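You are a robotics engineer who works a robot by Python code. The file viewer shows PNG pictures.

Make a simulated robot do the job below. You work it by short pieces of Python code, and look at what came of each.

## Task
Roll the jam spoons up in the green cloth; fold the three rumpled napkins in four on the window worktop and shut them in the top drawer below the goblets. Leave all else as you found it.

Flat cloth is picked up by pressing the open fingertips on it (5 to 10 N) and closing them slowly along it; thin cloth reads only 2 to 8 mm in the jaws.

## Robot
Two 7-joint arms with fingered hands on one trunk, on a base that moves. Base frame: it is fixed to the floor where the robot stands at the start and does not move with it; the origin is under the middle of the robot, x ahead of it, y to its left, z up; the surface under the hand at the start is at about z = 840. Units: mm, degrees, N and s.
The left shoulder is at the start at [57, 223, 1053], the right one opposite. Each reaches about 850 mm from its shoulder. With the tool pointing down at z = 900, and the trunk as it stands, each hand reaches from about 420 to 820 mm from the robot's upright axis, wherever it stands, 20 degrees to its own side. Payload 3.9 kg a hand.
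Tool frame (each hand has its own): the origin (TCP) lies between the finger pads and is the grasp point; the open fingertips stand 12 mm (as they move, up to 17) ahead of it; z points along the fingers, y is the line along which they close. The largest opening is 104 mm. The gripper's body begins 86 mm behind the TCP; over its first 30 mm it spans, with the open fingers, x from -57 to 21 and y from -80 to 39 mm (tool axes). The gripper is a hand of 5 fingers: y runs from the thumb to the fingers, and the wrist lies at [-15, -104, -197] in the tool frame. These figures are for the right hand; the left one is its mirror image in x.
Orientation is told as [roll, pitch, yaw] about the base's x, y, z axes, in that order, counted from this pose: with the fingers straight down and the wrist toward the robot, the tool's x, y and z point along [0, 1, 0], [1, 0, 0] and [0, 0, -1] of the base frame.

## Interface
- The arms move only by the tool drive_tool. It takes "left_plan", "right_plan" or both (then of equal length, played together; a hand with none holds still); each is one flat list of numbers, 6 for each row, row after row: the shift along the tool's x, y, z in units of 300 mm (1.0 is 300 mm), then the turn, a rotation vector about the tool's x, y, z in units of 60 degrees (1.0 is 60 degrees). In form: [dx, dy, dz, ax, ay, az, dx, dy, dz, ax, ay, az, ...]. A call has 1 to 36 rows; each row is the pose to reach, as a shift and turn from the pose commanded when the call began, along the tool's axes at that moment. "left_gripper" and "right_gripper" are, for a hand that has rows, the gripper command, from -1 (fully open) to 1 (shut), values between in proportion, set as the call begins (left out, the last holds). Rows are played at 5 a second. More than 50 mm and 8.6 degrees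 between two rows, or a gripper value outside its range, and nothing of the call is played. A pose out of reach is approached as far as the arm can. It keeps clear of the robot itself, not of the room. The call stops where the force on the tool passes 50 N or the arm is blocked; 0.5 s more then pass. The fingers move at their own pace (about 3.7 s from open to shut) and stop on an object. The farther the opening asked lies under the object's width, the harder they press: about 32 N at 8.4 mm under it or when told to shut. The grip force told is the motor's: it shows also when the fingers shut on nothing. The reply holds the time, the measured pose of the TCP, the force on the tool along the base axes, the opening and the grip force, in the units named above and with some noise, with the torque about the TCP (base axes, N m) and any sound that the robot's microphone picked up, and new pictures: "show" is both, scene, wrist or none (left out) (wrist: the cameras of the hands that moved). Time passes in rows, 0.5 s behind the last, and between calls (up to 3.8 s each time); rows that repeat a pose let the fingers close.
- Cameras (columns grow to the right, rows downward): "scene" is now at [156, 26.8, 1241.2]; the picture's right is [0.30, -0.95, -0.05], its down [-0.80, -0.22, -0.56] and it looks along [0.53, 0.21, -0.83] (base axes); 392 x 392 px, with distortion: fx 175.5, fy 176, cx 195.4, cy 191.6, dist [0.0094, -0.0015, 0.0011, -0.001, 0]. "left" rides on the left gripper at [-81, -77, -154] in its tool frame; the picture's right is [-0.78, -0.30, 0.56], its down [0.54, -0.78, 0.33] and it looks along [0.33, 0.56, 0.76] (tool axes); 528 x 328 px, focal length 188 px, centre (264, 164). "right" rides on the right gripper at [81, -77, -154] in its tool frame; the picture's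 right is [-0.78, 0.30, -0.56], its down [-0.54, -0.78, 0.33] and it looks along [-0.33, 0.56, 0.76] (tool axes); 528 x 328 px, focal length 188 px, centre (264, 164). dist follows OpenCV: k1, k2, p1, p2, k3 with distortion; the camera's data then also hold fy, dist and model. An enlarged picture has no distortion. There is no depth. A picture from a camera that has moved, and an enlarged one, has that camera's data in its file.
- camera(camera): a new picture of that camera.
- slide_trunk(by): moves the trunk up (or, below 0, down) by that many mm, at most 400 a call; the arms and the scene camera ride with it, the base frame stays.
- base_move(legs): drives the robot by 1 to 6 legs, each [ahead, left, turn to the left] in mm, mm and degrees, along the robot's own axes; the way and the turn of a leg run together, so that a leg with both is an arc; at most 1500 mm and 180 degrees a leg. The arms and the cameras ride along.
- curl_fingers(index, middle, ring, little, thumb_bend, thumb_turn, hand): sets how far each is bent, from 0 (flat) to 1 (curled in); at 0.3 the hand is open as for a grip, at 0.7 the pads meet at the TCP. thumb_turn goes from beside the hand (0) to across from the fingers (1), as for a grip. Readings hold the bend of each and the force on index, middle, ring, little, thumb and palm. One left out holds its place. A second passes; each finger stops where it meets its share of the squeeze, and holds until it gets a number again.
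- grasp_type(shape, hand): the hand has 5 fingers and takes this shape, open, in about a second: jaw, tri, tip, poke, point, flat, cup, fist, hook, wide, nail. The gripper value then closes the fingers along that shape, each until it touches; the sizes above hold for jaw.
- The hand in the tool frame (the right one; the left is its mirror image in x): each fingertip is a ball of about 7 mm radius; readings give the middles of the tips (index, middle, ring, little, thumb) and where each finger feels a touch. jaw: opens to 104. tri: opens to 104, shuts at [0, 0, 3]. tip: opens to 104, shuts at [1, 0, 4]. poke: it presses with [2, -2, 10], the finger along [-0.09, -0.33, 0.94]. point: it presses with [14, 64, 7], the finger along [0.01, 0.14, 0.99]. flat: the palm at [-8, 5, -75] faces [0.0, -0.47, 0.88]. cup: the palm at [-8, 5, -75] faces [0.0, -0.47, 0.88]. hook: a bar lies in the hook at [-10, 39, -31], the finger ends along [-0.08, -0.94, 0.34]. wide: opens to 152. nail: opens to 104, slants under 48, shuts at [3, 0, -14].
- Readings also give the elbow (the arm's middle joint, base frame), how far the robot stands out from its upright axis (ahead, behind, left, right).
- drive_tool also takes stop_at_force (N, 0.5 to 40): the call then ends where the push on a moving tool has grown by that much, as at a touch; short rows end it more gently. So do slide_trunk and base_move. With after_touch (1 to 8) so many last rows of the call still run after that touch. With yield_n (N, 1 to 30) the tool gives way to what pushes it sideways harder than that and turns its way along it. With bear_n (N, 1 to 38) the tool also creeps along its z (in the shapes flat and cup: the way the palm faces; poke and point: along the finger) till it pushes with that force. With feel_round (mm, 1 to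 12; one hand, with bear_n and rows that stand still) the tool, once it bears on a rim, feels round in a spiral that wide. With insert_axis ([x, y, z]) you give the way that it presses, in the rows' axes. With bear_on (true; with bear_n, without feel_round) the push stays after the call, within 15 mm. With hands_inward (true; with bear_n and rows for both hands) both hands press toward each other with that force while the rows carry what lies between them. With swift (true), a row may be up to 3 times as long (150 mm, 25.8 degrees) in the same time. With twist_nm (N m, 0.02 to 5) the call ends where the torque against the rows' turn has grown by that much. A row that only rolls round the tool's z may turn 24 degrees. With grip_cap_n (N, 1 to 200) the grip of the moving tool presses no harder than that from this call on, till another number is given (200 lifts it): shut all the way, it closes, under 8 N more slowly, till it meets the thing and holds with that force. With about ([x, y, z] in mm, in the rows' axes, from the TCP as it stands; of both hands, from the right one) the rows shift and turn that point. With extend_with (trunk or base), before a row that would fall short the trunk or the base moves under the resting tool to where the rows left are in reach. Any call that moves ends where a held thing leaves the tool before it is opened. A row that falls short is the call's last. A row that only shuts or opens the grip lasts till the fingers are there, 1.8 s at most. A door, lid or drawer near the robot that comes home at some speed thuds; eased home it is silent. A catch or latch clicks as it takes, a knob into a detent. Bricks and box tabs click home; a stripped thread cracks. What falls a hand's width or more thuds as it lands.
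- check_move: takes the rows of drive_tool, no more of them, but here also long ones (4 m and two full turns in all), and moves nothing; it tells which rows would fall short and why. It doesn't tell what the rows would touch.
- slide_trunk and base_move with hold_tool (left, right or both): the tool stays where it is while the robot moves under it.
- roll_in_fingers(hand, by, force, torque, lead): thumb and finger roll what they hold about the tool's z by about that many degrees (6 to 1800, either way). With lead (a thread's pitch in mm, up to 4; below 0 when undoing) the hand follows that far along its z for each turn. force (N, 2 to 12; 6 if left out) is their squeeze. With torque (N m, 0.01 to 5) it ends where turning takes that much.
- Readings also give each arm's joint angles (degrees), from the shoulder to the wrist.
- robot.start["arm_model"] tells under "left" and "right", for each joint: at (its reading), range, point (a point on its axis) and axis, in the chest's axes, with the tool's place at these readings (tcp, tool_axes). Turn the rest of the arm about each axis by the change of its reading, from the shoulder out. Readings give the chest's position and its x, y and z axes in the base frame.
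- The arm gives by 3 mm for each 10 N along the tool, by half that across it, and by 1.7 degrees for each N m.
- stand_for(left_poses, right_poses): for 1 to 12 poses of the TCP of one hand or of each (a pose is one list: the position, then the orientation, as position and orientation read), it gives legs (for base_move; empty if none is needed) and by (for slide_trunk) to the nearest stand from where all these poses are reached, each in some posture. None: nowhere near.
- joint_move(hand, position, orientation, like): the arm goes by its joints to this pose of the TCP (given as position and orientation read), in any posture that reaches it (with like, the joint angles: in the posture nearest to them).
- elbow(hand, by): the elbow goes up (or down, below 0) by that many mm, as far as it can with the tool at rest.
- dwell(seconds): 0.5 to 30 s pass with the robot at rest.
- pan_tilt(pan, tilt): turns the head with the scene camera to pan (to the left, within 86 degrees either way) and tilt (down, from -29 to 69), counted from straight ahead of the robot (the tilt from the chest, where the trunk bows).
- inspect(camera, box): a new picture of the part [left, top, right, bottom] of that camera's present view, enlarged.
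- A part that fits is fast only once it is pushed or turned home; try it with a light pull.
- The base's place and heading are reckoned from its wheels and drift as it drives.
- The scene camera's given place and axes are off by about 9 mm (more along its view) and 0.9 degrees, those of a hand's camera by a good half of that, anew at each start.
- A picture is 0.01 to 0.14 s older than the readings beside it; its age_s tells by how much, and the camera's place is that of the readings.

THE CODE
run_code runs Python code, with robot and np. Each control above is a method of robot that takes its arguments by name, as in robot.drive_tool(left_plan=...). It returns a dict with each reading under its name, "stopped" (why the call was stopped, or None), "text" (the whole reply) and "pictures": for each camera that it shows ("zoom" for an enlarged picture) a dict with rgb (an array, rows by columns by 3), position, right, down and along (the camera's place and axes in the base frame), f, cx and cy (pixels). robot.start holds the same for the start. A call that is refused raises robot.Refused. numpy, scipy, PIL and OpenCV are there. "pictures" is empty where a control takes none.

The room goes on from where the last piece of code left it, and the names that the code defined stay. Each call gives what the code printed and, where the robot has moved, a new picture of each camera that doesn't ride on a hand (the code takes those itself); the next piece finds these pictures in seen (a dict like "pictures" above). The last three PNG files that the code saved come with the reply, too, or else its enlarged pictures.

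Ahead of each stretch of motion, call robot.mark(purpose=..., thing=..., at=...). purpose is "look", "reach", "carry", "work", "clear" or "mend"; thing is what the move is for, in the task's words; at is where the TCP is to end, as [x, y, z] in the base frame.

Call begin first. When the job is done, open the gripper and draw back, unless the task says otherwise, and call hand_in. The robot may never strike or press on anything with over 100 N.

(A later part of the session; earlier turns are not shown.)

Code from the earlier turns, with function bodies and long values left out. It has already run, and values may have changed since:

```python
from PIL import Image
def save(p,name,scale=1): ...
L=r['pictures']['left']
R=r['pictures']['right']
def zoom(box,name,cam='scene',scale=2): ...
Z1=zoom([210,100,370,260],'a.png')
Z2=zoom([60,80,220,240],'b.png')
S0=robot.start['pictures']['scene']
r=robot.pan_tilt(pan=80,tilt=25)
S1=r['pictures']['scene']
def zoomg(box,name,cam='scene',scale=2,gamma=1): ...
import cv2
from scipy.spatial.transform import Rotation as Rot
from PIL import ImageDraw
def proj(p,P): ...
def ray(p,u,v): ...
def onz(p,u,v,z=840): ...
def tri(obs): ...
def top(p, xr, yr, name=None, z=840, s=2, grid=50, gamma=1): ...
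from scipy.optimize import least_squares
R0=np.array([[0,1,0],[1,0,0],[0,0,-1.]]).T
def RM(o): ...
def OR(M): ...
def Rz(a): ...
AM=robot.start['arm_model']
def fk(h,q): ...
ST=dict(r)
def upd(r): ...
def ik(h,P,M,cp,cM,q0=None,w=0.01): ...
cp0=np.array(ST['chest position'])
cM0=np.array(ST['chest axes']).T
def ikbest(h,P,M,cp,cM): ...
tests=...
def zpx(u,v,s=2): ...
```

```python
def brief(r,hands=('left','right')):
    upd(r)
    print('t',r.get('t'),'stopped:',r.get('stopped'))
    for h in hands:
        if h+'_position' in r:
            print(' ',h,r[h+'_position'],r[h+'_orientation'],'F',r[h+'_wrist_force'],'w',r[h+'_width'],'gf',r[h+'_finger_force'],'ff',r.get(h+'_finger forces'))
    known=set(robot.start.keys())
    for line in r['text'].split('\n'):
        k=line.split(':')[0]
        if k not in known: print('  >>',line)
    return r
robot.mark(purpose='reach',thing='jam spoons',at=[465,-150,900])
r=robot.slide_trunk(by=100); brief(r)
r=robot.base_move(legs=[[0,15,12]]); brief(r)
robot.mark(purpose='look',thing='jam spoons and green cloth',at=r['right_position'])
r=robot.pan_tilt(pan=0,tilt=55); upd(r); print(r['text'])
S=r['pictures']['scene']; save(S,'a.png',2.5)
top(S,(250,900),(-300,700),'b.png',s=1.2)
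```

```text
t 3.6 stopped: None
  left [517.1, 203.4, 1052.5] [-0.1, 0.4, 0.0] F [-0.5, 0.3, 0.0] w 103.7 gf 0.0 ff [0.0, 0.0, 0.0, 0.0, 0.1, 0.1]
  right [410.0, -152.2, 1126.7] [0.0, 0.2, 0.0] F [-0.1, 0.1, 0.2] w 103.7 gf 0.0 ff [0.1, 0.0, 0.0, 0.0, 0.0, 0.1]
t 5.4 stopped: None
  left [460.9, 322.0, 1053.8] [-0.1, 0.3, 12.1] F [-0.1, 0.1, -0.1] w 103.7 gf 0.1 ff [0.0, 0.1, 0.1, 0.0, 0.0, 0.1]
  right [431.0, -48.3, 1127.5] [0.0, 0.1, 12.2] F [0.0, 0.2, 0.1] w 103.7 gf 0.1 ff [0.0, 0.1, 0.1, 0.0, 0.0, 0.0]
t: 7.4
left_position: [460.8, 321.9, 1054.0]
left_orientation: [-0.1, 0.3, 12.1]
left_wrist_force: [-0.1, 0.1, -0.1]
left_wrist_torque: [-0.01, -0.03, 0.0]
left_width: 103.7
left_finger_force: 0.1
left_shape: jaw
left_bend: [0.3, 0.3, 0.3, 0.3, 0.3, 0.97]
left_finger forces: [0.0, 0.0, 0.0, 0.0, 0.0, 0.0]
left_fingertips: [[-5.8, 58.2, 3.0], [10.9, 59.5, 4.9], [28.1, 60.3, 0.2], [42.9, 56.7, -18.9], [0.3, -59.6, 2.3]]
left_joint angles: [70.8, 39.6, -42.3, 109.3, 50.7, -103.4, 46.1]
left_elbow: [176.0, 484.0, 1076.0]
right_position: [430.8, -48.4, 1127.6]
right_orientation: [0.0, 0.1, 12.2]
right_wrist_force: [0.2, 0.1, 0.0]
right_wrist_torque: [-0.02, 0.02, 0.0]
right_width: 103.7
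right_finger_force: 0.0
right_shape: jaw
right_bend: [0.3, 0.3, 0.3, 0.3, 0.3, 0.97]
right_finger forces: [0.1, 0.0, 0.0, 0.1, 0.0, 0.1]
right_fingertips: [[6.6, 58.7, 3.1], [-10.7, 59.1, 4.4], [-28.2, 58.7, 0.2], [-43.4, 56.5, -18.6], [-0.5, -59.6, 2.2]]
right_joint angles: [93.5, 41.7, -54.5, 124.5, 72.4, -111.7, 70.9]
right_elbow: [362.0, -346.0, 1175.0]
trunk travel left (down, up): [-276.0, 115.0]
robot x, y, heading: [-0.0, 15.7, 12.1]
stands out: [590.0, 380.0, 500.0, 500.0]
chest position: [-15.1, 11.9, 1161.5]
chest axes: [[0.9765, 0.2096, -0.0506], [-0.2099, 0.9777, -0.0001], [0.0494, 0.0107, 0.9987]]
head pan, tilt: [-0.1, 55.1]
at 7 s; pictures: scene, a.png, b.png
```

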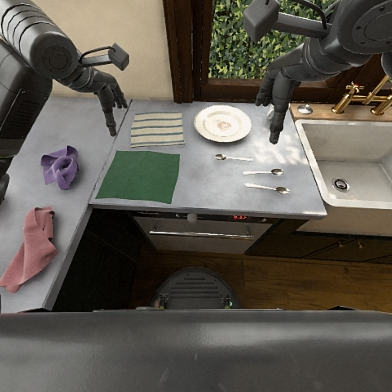

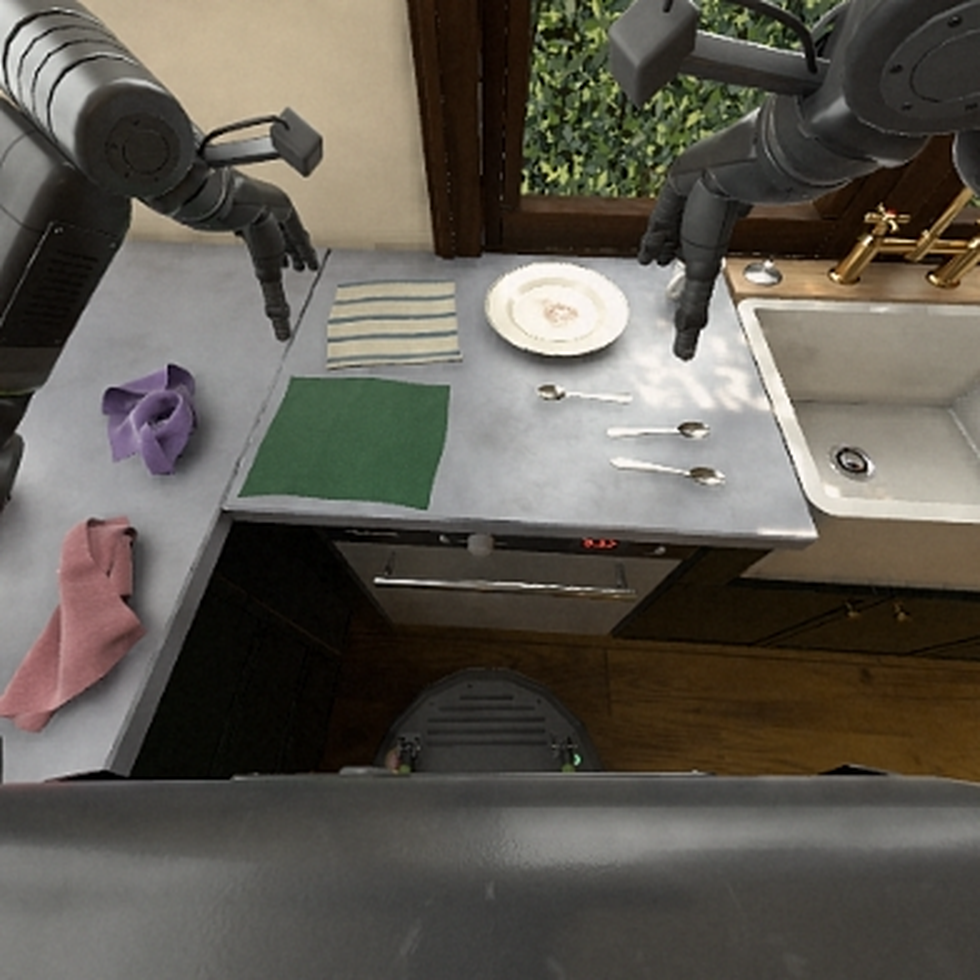

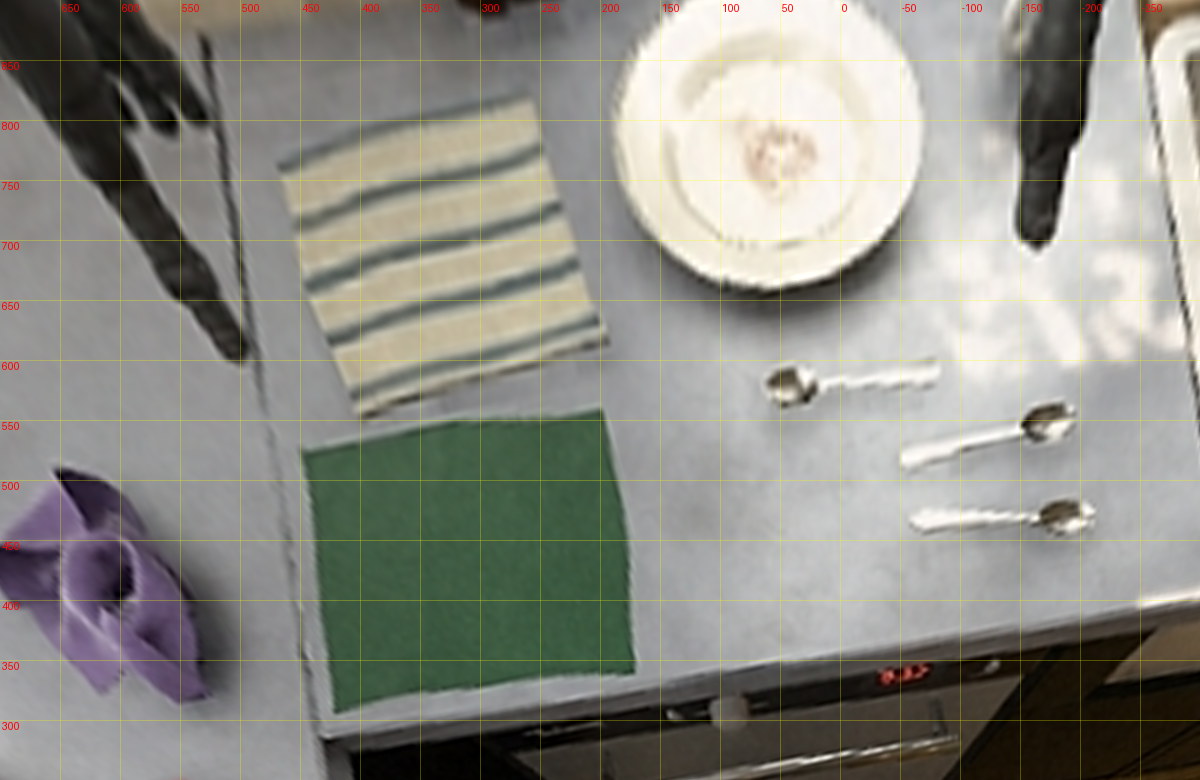

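```python
def pose(h): return np.array(ST[h+'_position'],float),RM(ST[h+'_orientation'])
def tips(h):
    P,M=pose(h); return P+np.array(ST[h+'_fingertips'])@M.T
def overlay(p,pts,name,scale=2,rad=7,gamma=0.6):
    im=Image.fromarray((255*(p['rgb']/255.)**gamma).astype(np.uint8)); im=im.resize((int(im.width*scale),int(im.height*scale)),Image.LANCZOS); d=ImageDraw.Draw(im)
    for P in pts:
        u,v=(proj(p,P)+.5)*scale-.5; rr=rad*p['f']/((P-p['position'])@p['along'])*scale
        d.ellipse([u-rr,v-rr,u+rr,v+rr],outline=(255,0,0))
    if name: im.save(name)
    return im
def zat(P,half,cam='scene'):
    p=robot.camera(camera=cam)['pictures'][cam]; u,v=proj(p,np.array(P,float)); H,W=p['rgb'].shape[:2]
    hx=half*W/H; 
    u=np.clip(u,hx,W-hx); v=np.clip(v,half,H-half)
    return robot.inspect(camera=cam,box=[int(round(u-hx)),int(round(v-half)),int(round(u+hx)),int(round(v+half))])['pictures']['zoom']
def cat(ims,name,vertical=False):
    if vertical:
        W=max(i.width for i in ims); H=sum(i.height for i in ims); o=Image.new('RGB',(W,H)); y=0
        for i in ims: o.paste(i,(0,y)); y+=i.height
    else:
        W=sum(i.width for i in ims); H=max(i.height for i in ims); o=Image.new('RGB',(W,H)); x=0
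        for i in ims: o.paste(i,(x,0)); x+=i.width
    o.save(name)
Za=zat(tips('left').mean(0),33); Zb=zat(tips('right').mean(0)-[30,0,0],40)
cat([overlay(Za,tips('left'),None),overlay(Zb,tips('right'),None)],'a.png')
Zl=zat(pose('left')[0],90,'left'); Zr=zat(pose('right')[0],90,'right')
overlay(Zl,tips('left'),'b.png'); overlay(Zr,tips('right'),'c.png')
```

```text
at 7 s; pictures: a.png, b.png, c.png
```

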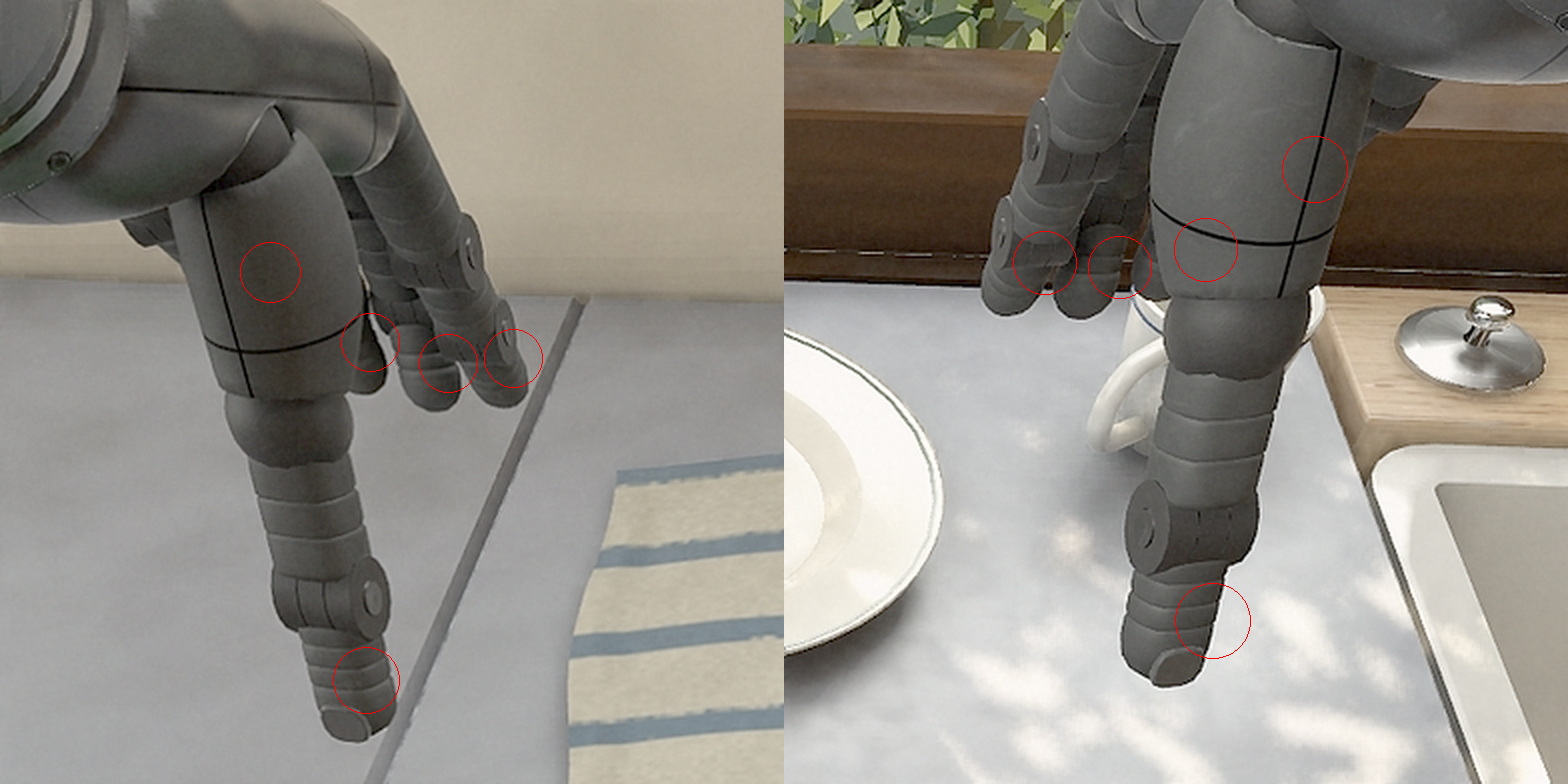

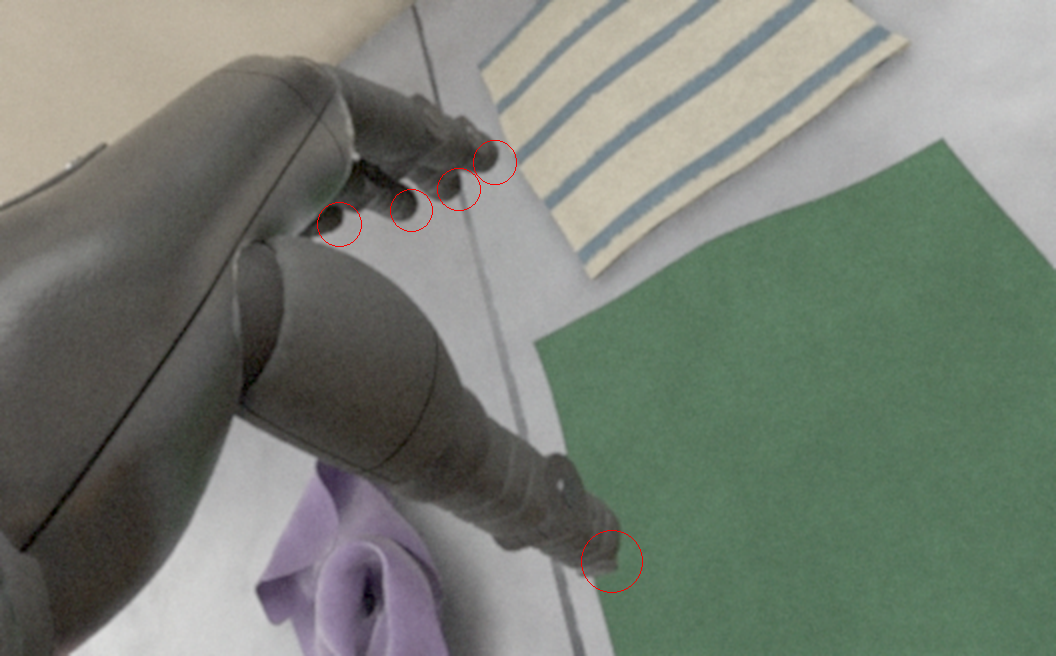

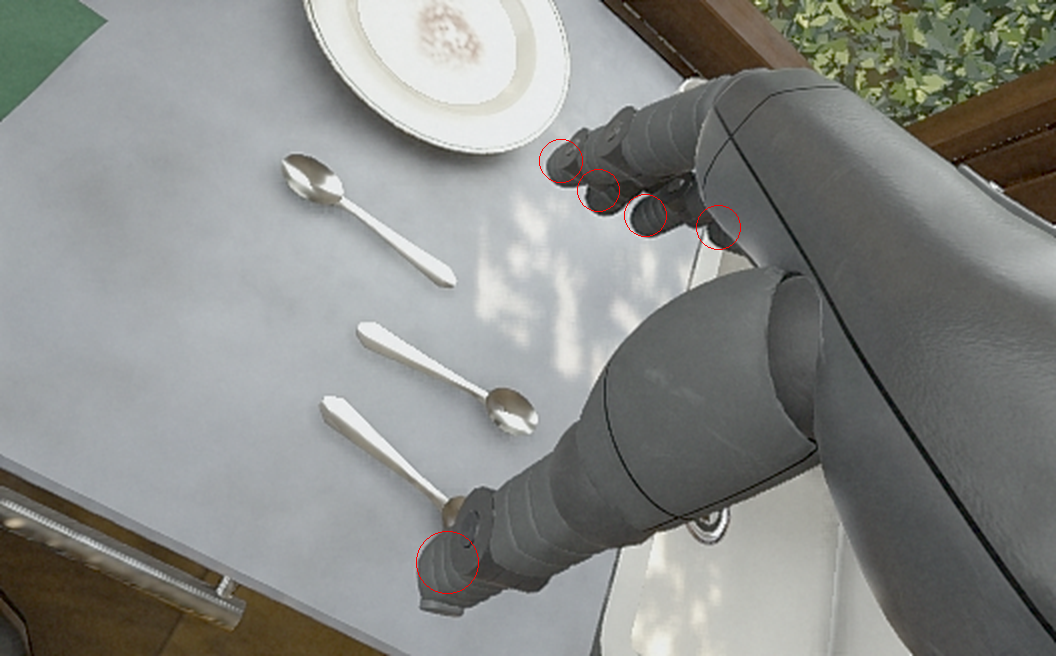

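```python
CAL={'scene':np.zeros(6),'left':np.zeros(6),'right':np.zeros(6)}
def corr(p,c):
    # c: shift and turn in the camera's own axes (for enlarged pictures the axes are the camera's)
    A=np.stack([p['right'],p['down'],p['along']],1); U,_,Vt=np.linalg.svd(A); A=U@Vt
    q=dict(p); B=A@Rot.from_rotvec(np.radians(c[3:])).as_matrix()
    q['position']=p['position']+A@c[:3]; q['right'],q['down'],q['along']=B.T; return q
print(Za['along'],S['along'],Zl['along'],Za['cx'],Za['cy'])
tl,tr=tips('left'),tips('right')
KN=[('scene',Za,(498,378),tl[0]),('scene',Za,(431,383),tl[1]),('scene',Za,(360,365),tl[2]),('scene',Za,(350,705),tl[4]),
('scene',Zb,(226,287),tr[0]),('scene',Zb,(300,289),tr[1]),('scene',Zb,(381,642),tr[4]),
('left',Zl,(479,153),tl[0]),('left',Zl,(442,181),tl[1]),('left',Zl,(398,201),tl[2]),('left',Zl,(590,541),tl[4]),
('right',Zr,(566,167),tr[0]),('right',Zr,(604,195),tr[1]),('right',Zr,(651,216),tr[2]),('right',Zr,(447,578),tr[4])]
FE={'gfl':[('left',Zl,(534,342)),('scene',Z2,(274,323)),('left',L,(392,527))],
'gfr':[('left',Zl,(943,138)),('scene',Z2,(629,352)),('left',L,(598,366)),('right',Zr,(108,20)),('right',R,(122,72))],
'snl':[('left',Zl,(591,279)),('scene',Z2,(354,308))],
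'snr':[('left',Zl,(910,43)),('scene',Z2,(662,294)),('left',L,(575,304)),('right',R,(187,47))],
's1e':[('scene',Z1,(279,451)),('right',R,(357,341)),('right',Zr,(321,399))],
's1n':[('scene',Z1,(491,490)),('right',R,(459,396))],
's1t':[('scene',Z1,(588,511)),('right',R,(496,420))],
's2e':[('scene',Z1,(266,375)),('right',R,(376,292)),('right',Zr,(357,326)),('left',L,(1032,184))],
's2n':[('scene',Z1,(458,376)),('right',R,(475,329)),('right',Zr,(487,396))],
's2t':[('scene',Z1,(545,381)),('right',R,(513,343)),('right',Zr,(535,428))],
's3e':[('scene',Z1,(341,297)),('right',R,(444,260)),('right',Zr,(455,286)),('left',L,(986,76))],
's3n':[('scene',Z1,(171,281)),('right',R,(349,205)),('right',Zr,(343,200)),('left',L,(823,198))],
's3t':[('scene',Z1,(97,272)),('right',R,(293,178)),('right',Zr,(282,158)),('left',L,(756,246))]}
def BA(KN,FE):
    names=list(FE); cams=['scene','left','right']
    X0=np.array([onz(FE[n][0][1],*zpx(*FE[n][0][2]),843) for n in names])
    def f(x):
        C={c:x[6*i:6*i+6] for i,c in enumerate(cams)}; X=x[18:].reshape(-1,3); res=[]
        for c,p,uv,P in KN:
            q=corr(p,C[c]); res+=list((proj(q,P)-zpx(*uv))*((P-q['position'])@q['along'])/q['f']/1.2)
        for n,P in zip(names,X):
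            for c,p,uv in FE[n]:
                q=corr(p,C[c]); res+=list((proj(q,P)-zpx(*uv))*((P-q['position'])@q['along'])/q['f']/1.2)
        res+=list(C['scene']/[6,6,9,.6,.6,.6])+list(C['left']/[3.5,3.5,5,.35,.35,.35])+list(C['right']/[3.5,3.5,5,.35,.35,.35])
        return np.array(res)
    s=least_squares(f,np.r_[np.zeros(18),X0.ravel()],loss='soft_l1')
    return {c:s.x[6*i:6*i+6] for i,c in enumerate(cams)},dict(zip(names,s.x[18:].reshape(-1,3))),s
CAL,XX,s=BA(KN,FE)
print({k:np.round(v,2).tolist() for k,v in CAL.items()}); print(np.sqrt(np.mean(s.fun**2)),np.abs(s.fun).max())
for k,v in XX.items(): print(k,v)
```

```text
[ 0.5  0.1 -0.8] [ 0.5  0.1 -0.8] [ 0.5  0.4 -0.8] 667.4 698.0
{'scene': [4.3, -3.52, -7.22, -0.23, 0.15, 0.14], 'left': [5.13, 3.75, -3.79, 0.2, 0.0, 0.1], 'right': [-0.93, -0.57, 2.35, 0.34, -0.05, -0.11]}
0.6537681426453713 2.6818672839684448
gfl [526.3 445.6 840.5]
gfr [561.1 190.7 839.7]
snl [552.5 395.7 843.2]
snr [618.4 184.6 844.2]
s1e [467.6 -68.5 836. ]
s1n [ 466.  -174.5  843.6]
s1t [ 461.6 -217.9  848.6]
s2e [518.7 -56.8 839. ]
s2n [ 538.3 -158.8  847.3]
s2t [ 544.8 -203.2  850.3]
s3e [590.  -94.2 842.7]
s3n [576.2   7.8 846.4]
s3t [567.6  55.8 849.4]
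at 7 s; pictures: none, as the robot has not moved
```

```python
def cam(c='scene'): return corr(robot.camera(camera=c)['pictures'][c],CAL[c])
def zm(P,half,c='scene'): return corr(zat(P,half,c),CAL[c])
def G(w): return float(np.clip(1-2*w/104,-1,1))
def dense(h,wps,v,w,blend):
    P0,M0=pose(h); Ps=[P0]; Ms=[M0]
    for P,o in wps:
        Ps.append(Ps[-1] if P is None else np.array(P,float))
        Ms.append(Ms[-1] if o is None else (RM(o) if np.ndim(o)==1 else np.array(o)))
    X=[];Q=[];T=[]
    for i in range(len(Ps)-1):
        d=np.linalg.norm(Ps[i+1]-Ps[i]); rv=Rot.from_matrix(Ms[i+1]@Ms[i].T).as_rotvec()
        vi=v[i] if np.ndim(v) else v
        c=max(d/vi,np.degrees(np.linalg.norm(rv))/w,1e-3); n=max(2,int(c*40))
        for s in np.arange(n)/n:
            X.append(Ps[i]+s*(Ps[i+1]-Ps[i])); Q.append(Rot.from_rotvec(s*rv).as_matrix()@Ms[i])
    X.append(Ps[-1]);Q.append(Ms[-1]); return np.array(X),np.array(Q)
def mkpath(h,wps,n=None,v=42,w=7.2,blend=2.0):
    X,Q=dense(h,wps,v,w,blend); k=max(1,int(blend*40))
    # a moving mean rounds the corners and eases start and end
    Xp=np.concatenate([np.repeat(X[:1],k-1,0),X,np.repeat(X[-1:],k-1,0)]); Qp=np.concatenate([np.repeat(Q[:1],k-1,0),Q,np.repeat(Q[-1:],k-1,0)])
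    N=len(Xp)-k+1; need=int(np.ceil((N-1)/40))
    if n is None: return max(need,1)
    out=[]
    for j in np.linspace(0,N-1,n+1)[1:]:
        j=int(round(j)); U,_,Vt=np.linalg.svd(Qp[j:j+k].mean(0)); out.append((Xp[j:j+k].mean(0),U@Vt))
    return out
def rows(h,ps):
    P0,M0=pose(h); o=[]
    for P,M in ps:
        o+=list(M0.T@(P-P0)/300)+list(np.degrees(Rot.from_matrix(M0.T@M).as_rotvec())/60)
    return [float(x) for x in o]
def go(L=None,R=None,lg=None,rg=None,v=42,w=7.2,blend=2.0,hold=0,n=None,check=False,quiet=False,**kw):
    W={h:x for h,x in(('left',L),('right',R)) if x is not None}
    V={h:(v[h] if isinstance(v,dict) else v) for h in W}
    n=n or max(mkpath(h,x,None,V[h],w,blend) for h,x in W.items())
    a={}
    for h,x in W.items():
        ps=mkpath(h,x,n,V[h],w,blend); ps+=[ps[-1]]*hold; a[h+'_plan']=rows(h,ps)
    if check:
        r=robot.check_move(**a); print(n,'rows;',r['text']); return r
    if lg is not None: a['left_gripper']=lg
    if rg is not None: a['right_gripper']=rg
    r=robot.drive_tool(**a,**kw)
    if quiet: upd(r)
    else: brief(r,list(W))
    return r
def still(hs,n,lg=None,rg=None,**kw):
    a={h+'_plan':[0.]*6*n for h in hs}
    if lg is not None: a['left_gripper']=lg
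    if rg is not None: a['right_gripper']=rg
    r=robot.drive_tool(**a,**kw); brief(r,hs); return r
robot.mark(purpose='reach',thing='jam spoon',at=[579.5,-17,850])
r=robot.grasp_type(shape='nail',hand='right'); brief(r,['right']); print(r['right_fingertips'])
go(L=[([390,560,1010],[0,0,10])],R=[([570,-19,960],[0,0,8]),([579.5,-17,885],[0,0,7.8])],check=True)
r=go(L=[([390,560,1010],[0,0,10])],R=[([570,-19,960],[0,0,8]),([579.5,-17,885],[0,0,7.8])],rg=G(24),hold=2); print(r['right_fingertips'])
Zr=zm(pose('right')[0]-[0,0,20],70,'right'); overlay(Zr,tips('right'),'a.png')
top(Zr,(520,640),(-110,70),'b.png',z=846,s=5,grid=10)
```

```text
t 8.3 stopped: None
  right [430.8, -48.4, 1127.6] [0.0, 0.1, 12.2] F [0.1, 0.2, 0.1] w 97.7 gf 0.0 ff [0.0, 0.1, 0.0, 0.0, 0.1, 0.0]
[[0.1, 57.0, 2.3], [-9.5, -2.3, -41.8], [-25.4, -6.0, -51.5], [-35.9, -9.2, -56.9], [-0.5, -59.6, 2.2]]
9 rows; every row is in reach
left fingertips at the last pose, as now bent (base frame): [[447.0, 564.0, 1008.0], [445.0, 581.0, 1007.0], [443.0, 598.0, 1011.0], [438.0, 612.0, 1030.0], [331.0, 549.0, 1009.0]]
right fingertips at the last pose, as now bent (base frame): [[636.0, -9.0, 884.0], [576.0, -27.0, 929.0], [575.0, -43.0, 938.0], [576.0, -54.0, 945.0], [520.0, -25.0, 884.0]]
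t 11.4 stopped: None
  left [389.1, 559.7, 1011.0] [0.2, -0.1, 10.0] F [0.0, 0.2, -0.2] w 103.7 gf 0.0 ff [0.1, 0.1, 0.0, 0.1, 0.0, 0.1]
  right [579.3, -17.2, 886.8] [-0.1, 0.0, 7.6] F [0.0, 0.2, 0.1] w 24.6 gf 0.1 ff [0.0, 0.0, 0.0, 0.1, 0.1, 0.0]
  >> left_mean force: [-0.1, 0.03, -0.11]
  >> right_mean force: [0.1, 0.12, 0.11]
  >> left joints allow a turn about the tool's z of: [100.0, -170.0]
  >> right joints allow a turn about the tool's z of: [130.0, -140.0]
[[3.4, 20.8, -14.3], [-9.6, -3.9, -47.1], [-25.4, -6.5, -54.7], [-36.5, -8.0, -61.0], [2.0, -19.6, -14.6]]
at 11 s; pictures: scene, a.png, b.png
```

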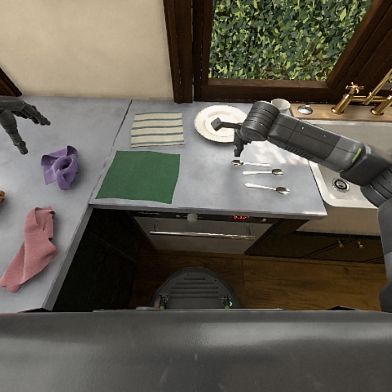

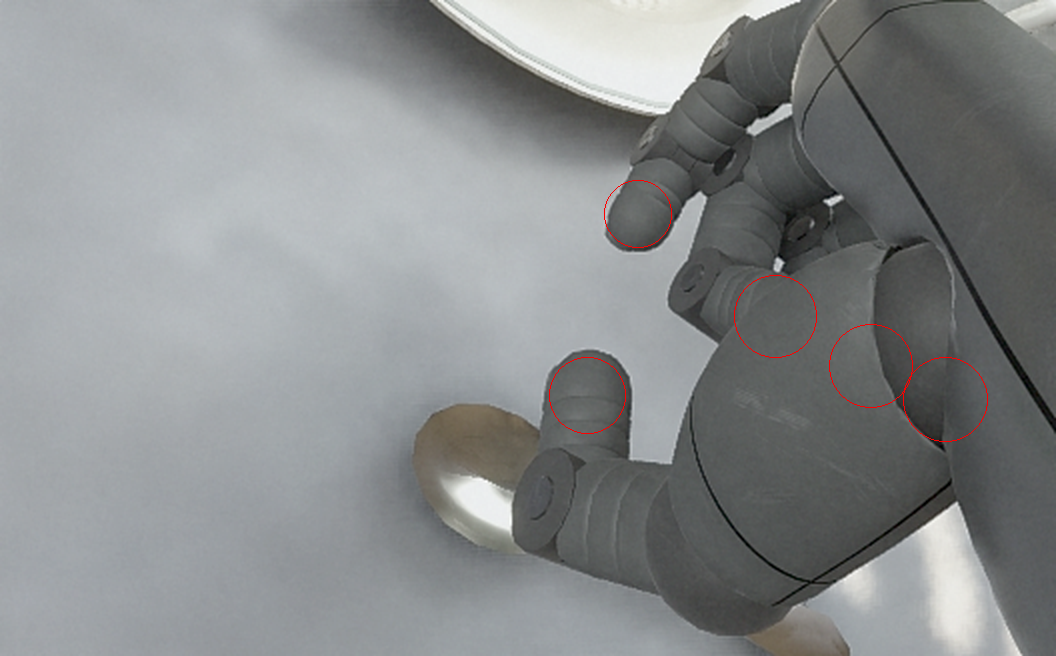

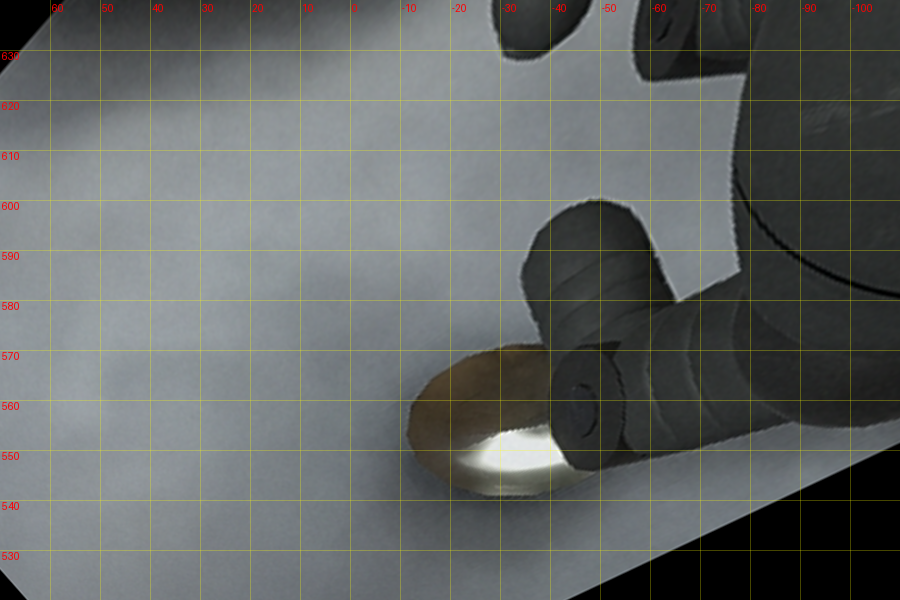

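```python
Zs=zm([520,-100,845],35); save(Zs,'a.png',2.5)
top(Zs,(430,630),(-260,40),'b.png',z=845,s=4,grid=20)
Rr=cam('right'); save(Rr,'c.png',2)
```

```text
at 11 s; pictures: a.png, b.png, c.png
```

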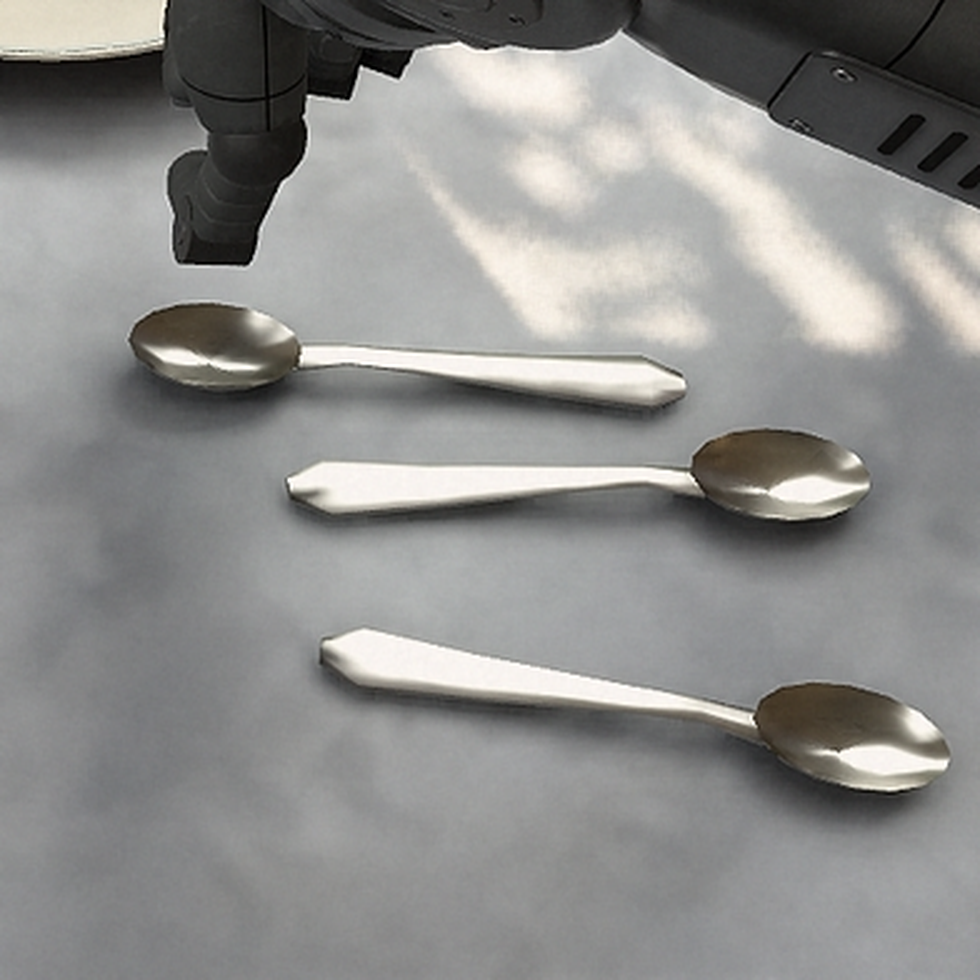

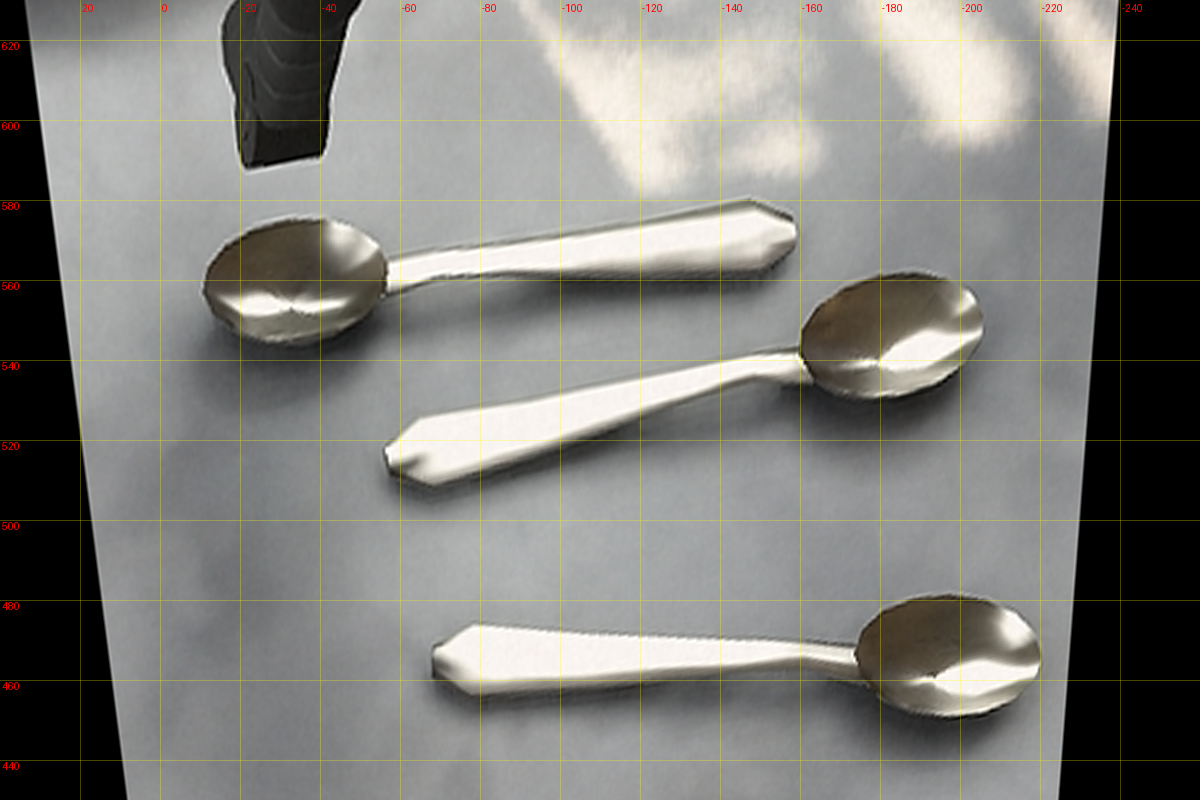

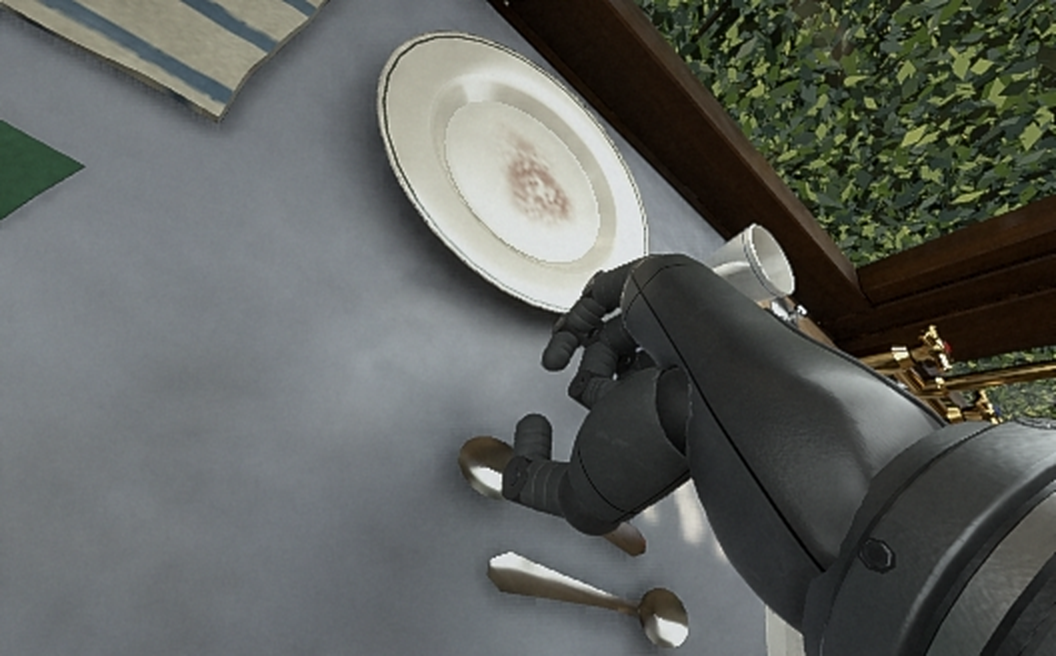

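```python
robot.mark(purpose='reach',thing='jam spoon',at=[562.5,-83.5,833])
r=go(R=[([562.5,-83.5,865],[0,0,8]),([562.5,-83.5,841],[0,0,8])],v=[35,20])
Zr=zm(pose('right')[0]+[0,0,5],60,'right'); overlay(Zr,tips('right'),'a.png')
```

```text
t 13.0 stopped: None
  right [562.6, -84.1, 841.1] [-0.2, 0.0, 8.1] F [0.0, 0.0, 0.1] w 24.6 gf 0.1 ff [0.1, 0.0, 0.1, 0.1, 0.1, 0.0]
  >> right joints allow a turn about the tool's z of: [130.0, -200.0]
at 13 s; pictures: scene, a.png
```

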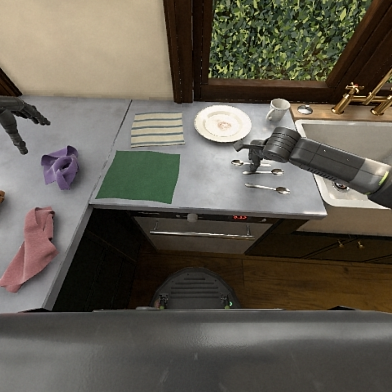

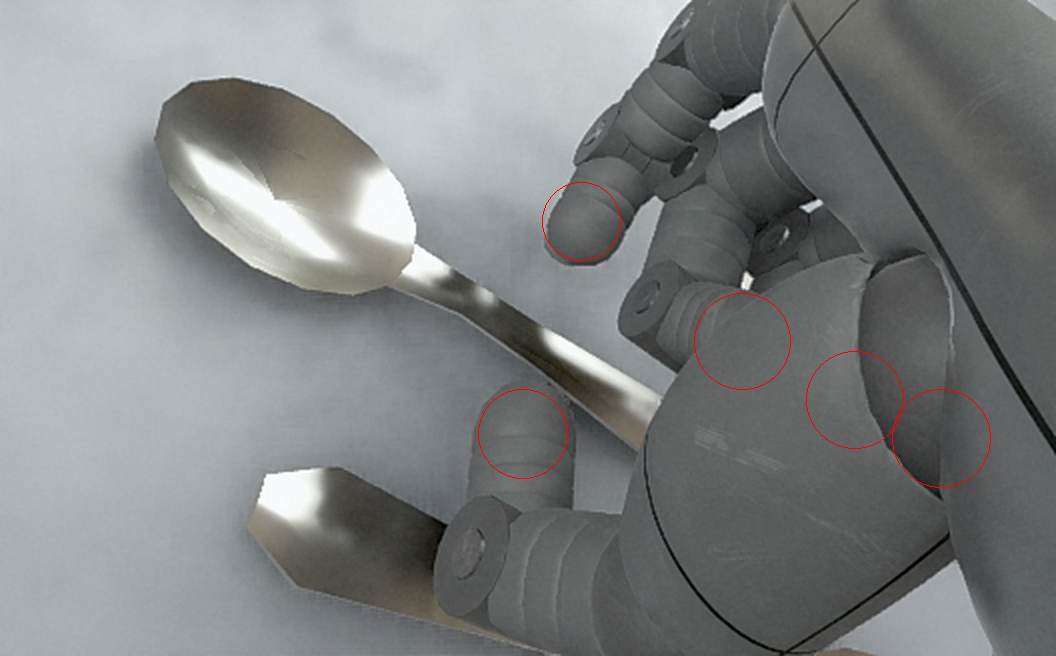

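```python
def touch(h,dz,f=3,step=3,**kw):
    P,M=pose(h); n=int(np.ceil(abs(dz)/step))
    ps=[(P+[0,0,dz*(i+1)/n],M) for i in range(n)]
    r=robot.drive_tool(**{h+'_plan':rows(h,ps)},stop_at_force=f,**kw); brief(r,[h]); return r
r=touch('right',-13,3,step=2.2)
r=still(['right'],5,rg=1,grip_cap_n=5,bear_n=3); print(r['right_fingertips'])
Zr=zm(pose('right')[0]+[0,0,10],60,'right'); overlay(Zr,tips('right'),'a.png')
```

```text
t 14.5 stopped: stopped in row 5 (right hand): the force on the tool changed by as much as was asked; the commanded pose now lies on the row's line, as far along as the tool got
  right [562.4, -83.8, 835.6] [-0.2, 0.1, 8.1] F [0.2, 0.2, 0.5] w 24.6 gf 0.1 ff [0.0, 0.0, 0.1, 0.1, 0.4, 0.0]
  >> right joints allow a turn about the tool's z of: [130.0, -190.0]
  >> stopped in row 5 (right hand): the force on the tool changed by as much as was asked; the commanded pose now lies on the row's line, as far along as the tool got
t 17.6 stopped: None
  right [562.5, -84.0, 834.0] [-0.2, 0.0, 8.1] F [-0.8, 0.1, 4.0] w 6.2 gf 5.6 ff [4.5, 0.1, 0.0, 0.0, 5.9, 0.1]
  >> left_mean force: [0.07, -0.01, -0.08]
  >> right_mean force: [0.41, 0.27, 2.67]
  >> right_touch: [[1.0, 2.4, -11.4], -, -, -, [1.8, -7.2, -13.5]]
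  >> right joints allow a turn about the tool's z of: [130.0, -190.0]
[[3.6, 7.4, -13.5], [-9.4, -2.9, -56.2], [-25.5, -6.0, -64.3], [-36.7, -6.1, -69.2], [3.0, -11.4, -16.2]]
at 18 s; pictures: scene, a.png
```

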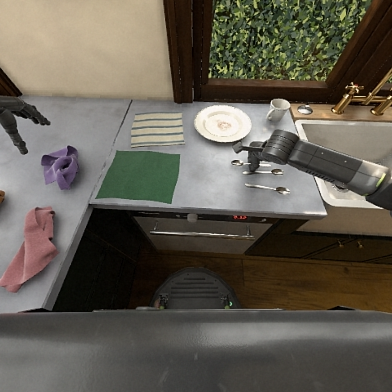

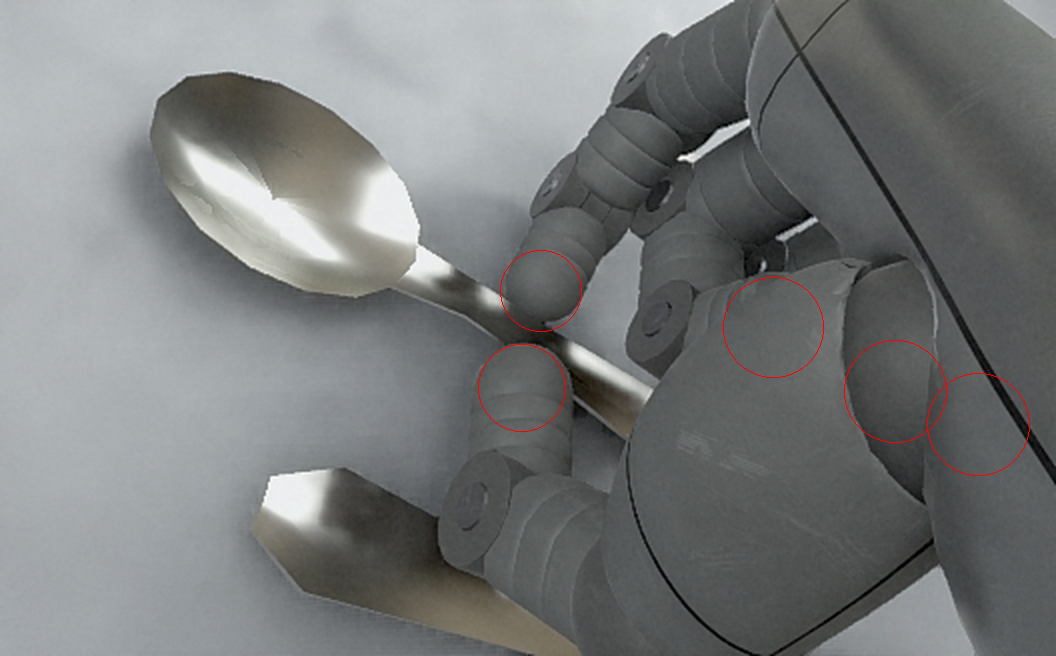

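```python
Zc=zm([430,310,840],50); top(Zc,(280,600),(140,480),'b.png',z=841,s=3,grid=20)
yawC=7.5; e1=Rz(yawC)@[1,0,0]; e2=Rz(yawC)@[0,1,0]; C0=np.array([324,296,0.])
def CP(d,s,z): return C0+d*e1+s*e2+[0,0,z]
tgt=CP(88,3,852); print(tgt)
robot.mark(purpose='carry',thing='jam spoon',at=list(CP(88,3,838)))
wp=[([562.5,-84,860],None),([545,-40,895],[0,0,8]),(CP(95,-40,890),[0,0,yawC]),(tgt,[0,0,yawC])]
go(R=wp,v=[9,35,40,22],check=True)
r=go(R=wp,v=[9,35,40,22])
Zr=zm(pose('right')[0]+[0,0,10],110,'right'); save(Zr,'a.png',2)
Zs=zm(pose('right')[0],40); save(Zs,'c.png',2)
```

```text
[410.9 310.5 852. ]
18 rows; every row is in reach
right fingertips at the last pose, as now bent (base frame): [[417.0, 315.0, 866.0], [408.0, 301.0, 909.0], [407.0, 285.0, 916.0], [409.0, 273.0, 921.0], [398.0, 312.0, 868.0]]
t 21.5 stopped: None
  right [409.8, 310.5, 852.0] [0.1, -0.1, 7.6] F [0.1, 0.1, -0.3] w 4.9 gf 4.8 ff [3.6, 0.1, 0.1, 0.1, 4.5, 0.1]
  >> right_touch: [[0.8, 2.9, -7.9], -, -, -, [2.5, -7.4, -10.9]]
  >> right joints allow a turn about the tool's z of: [10.0, -130.0]
at 21 s; pictures: scene, b.png, a.png, c.png
```

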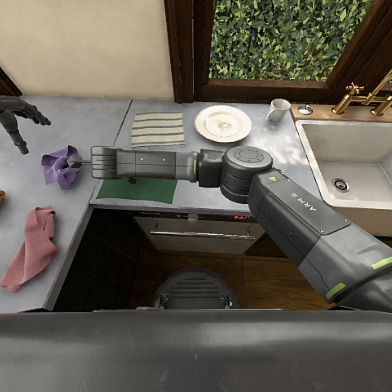

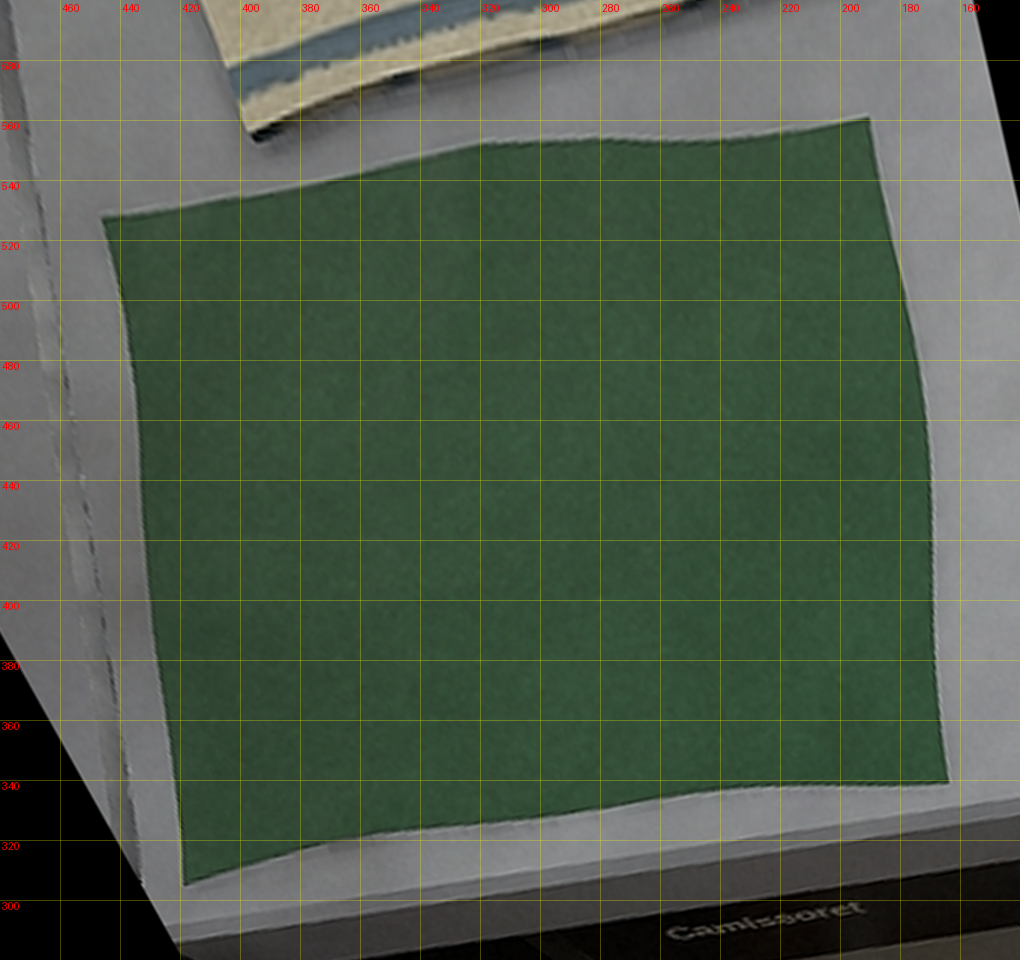

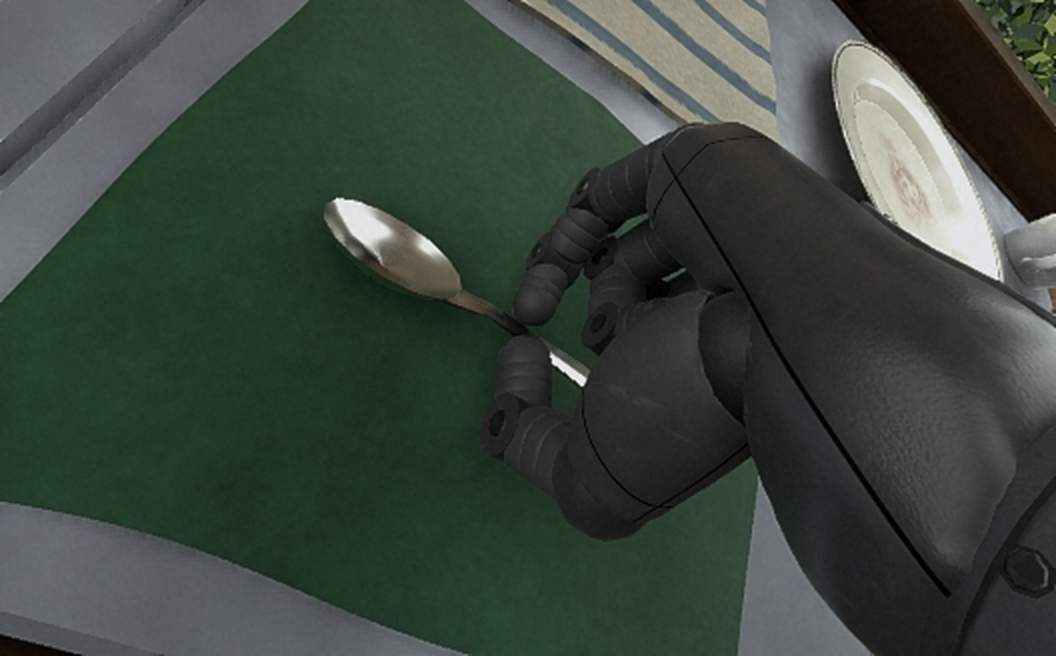

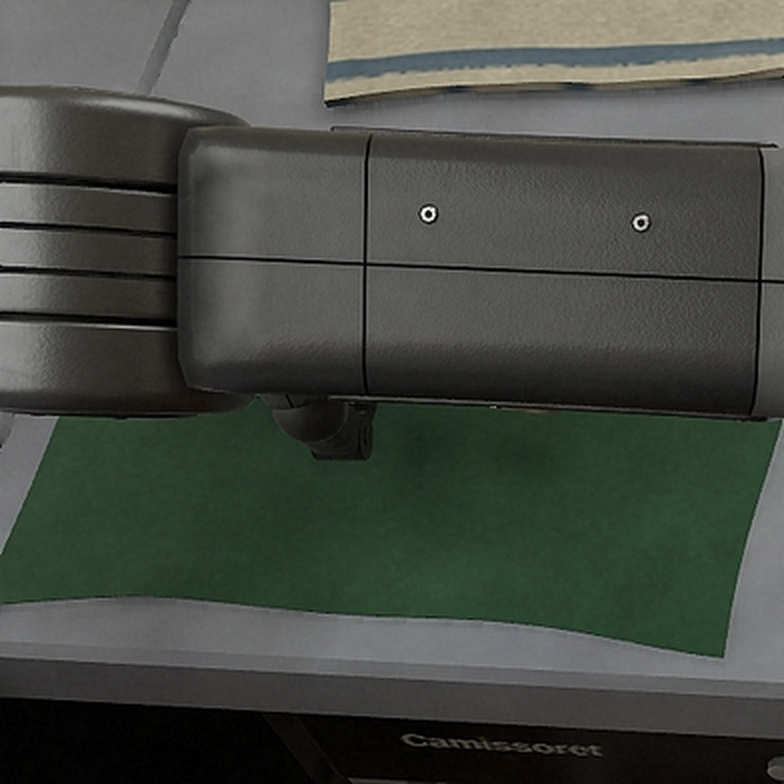

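```python
r=go(R=[([413,303,841],[0,0,yawC])],v=5,blend=1,stop_at_force=2)
robot.mark(purpose='clear',thing='jam spoon',at=[413,303,880])
r=still(['right'],3,rg=G(20))
Zr=zm(pose('right')[0]+[0,0,10],110,'right'); save(Zr,'a.png',2)
```

```text
t 22.6 stopped: None
  right [413.1, 303.7, 841.2] [0.3, -0.1, 7.6] F [-0.4, 0.2, 1.3] w 4.9 gf 4.5 ff [4.6, 0.1, 0.1, 0.0, 5.9, 0.0]
  >> right_touch: [[1.6, 2.1, -9.2], -, -, -, [1.1, -6.5, -12.4]]
  >> right joints allow a turn about the tool's z of: [10.0, -130.0]
t 24.6 stopped: None
  right [413.6, 303.5, 840.9] [0.2, -0.1, 7.6] F [0.2, 0.3, 0.0] w 20.5 gf 0.2 ff [0.0, 0.1, 0.0, 0.1, 0.0, 0.0]
  >> left_mean force: [0.16, 0.29, -0.07]
  >> right_mean force: [0.04, 0.26, 0.37]
  >> right joints allow a turn about the tool's z of: [10.0, -130.0]
at 25 s; pictures: scene, a.png
```

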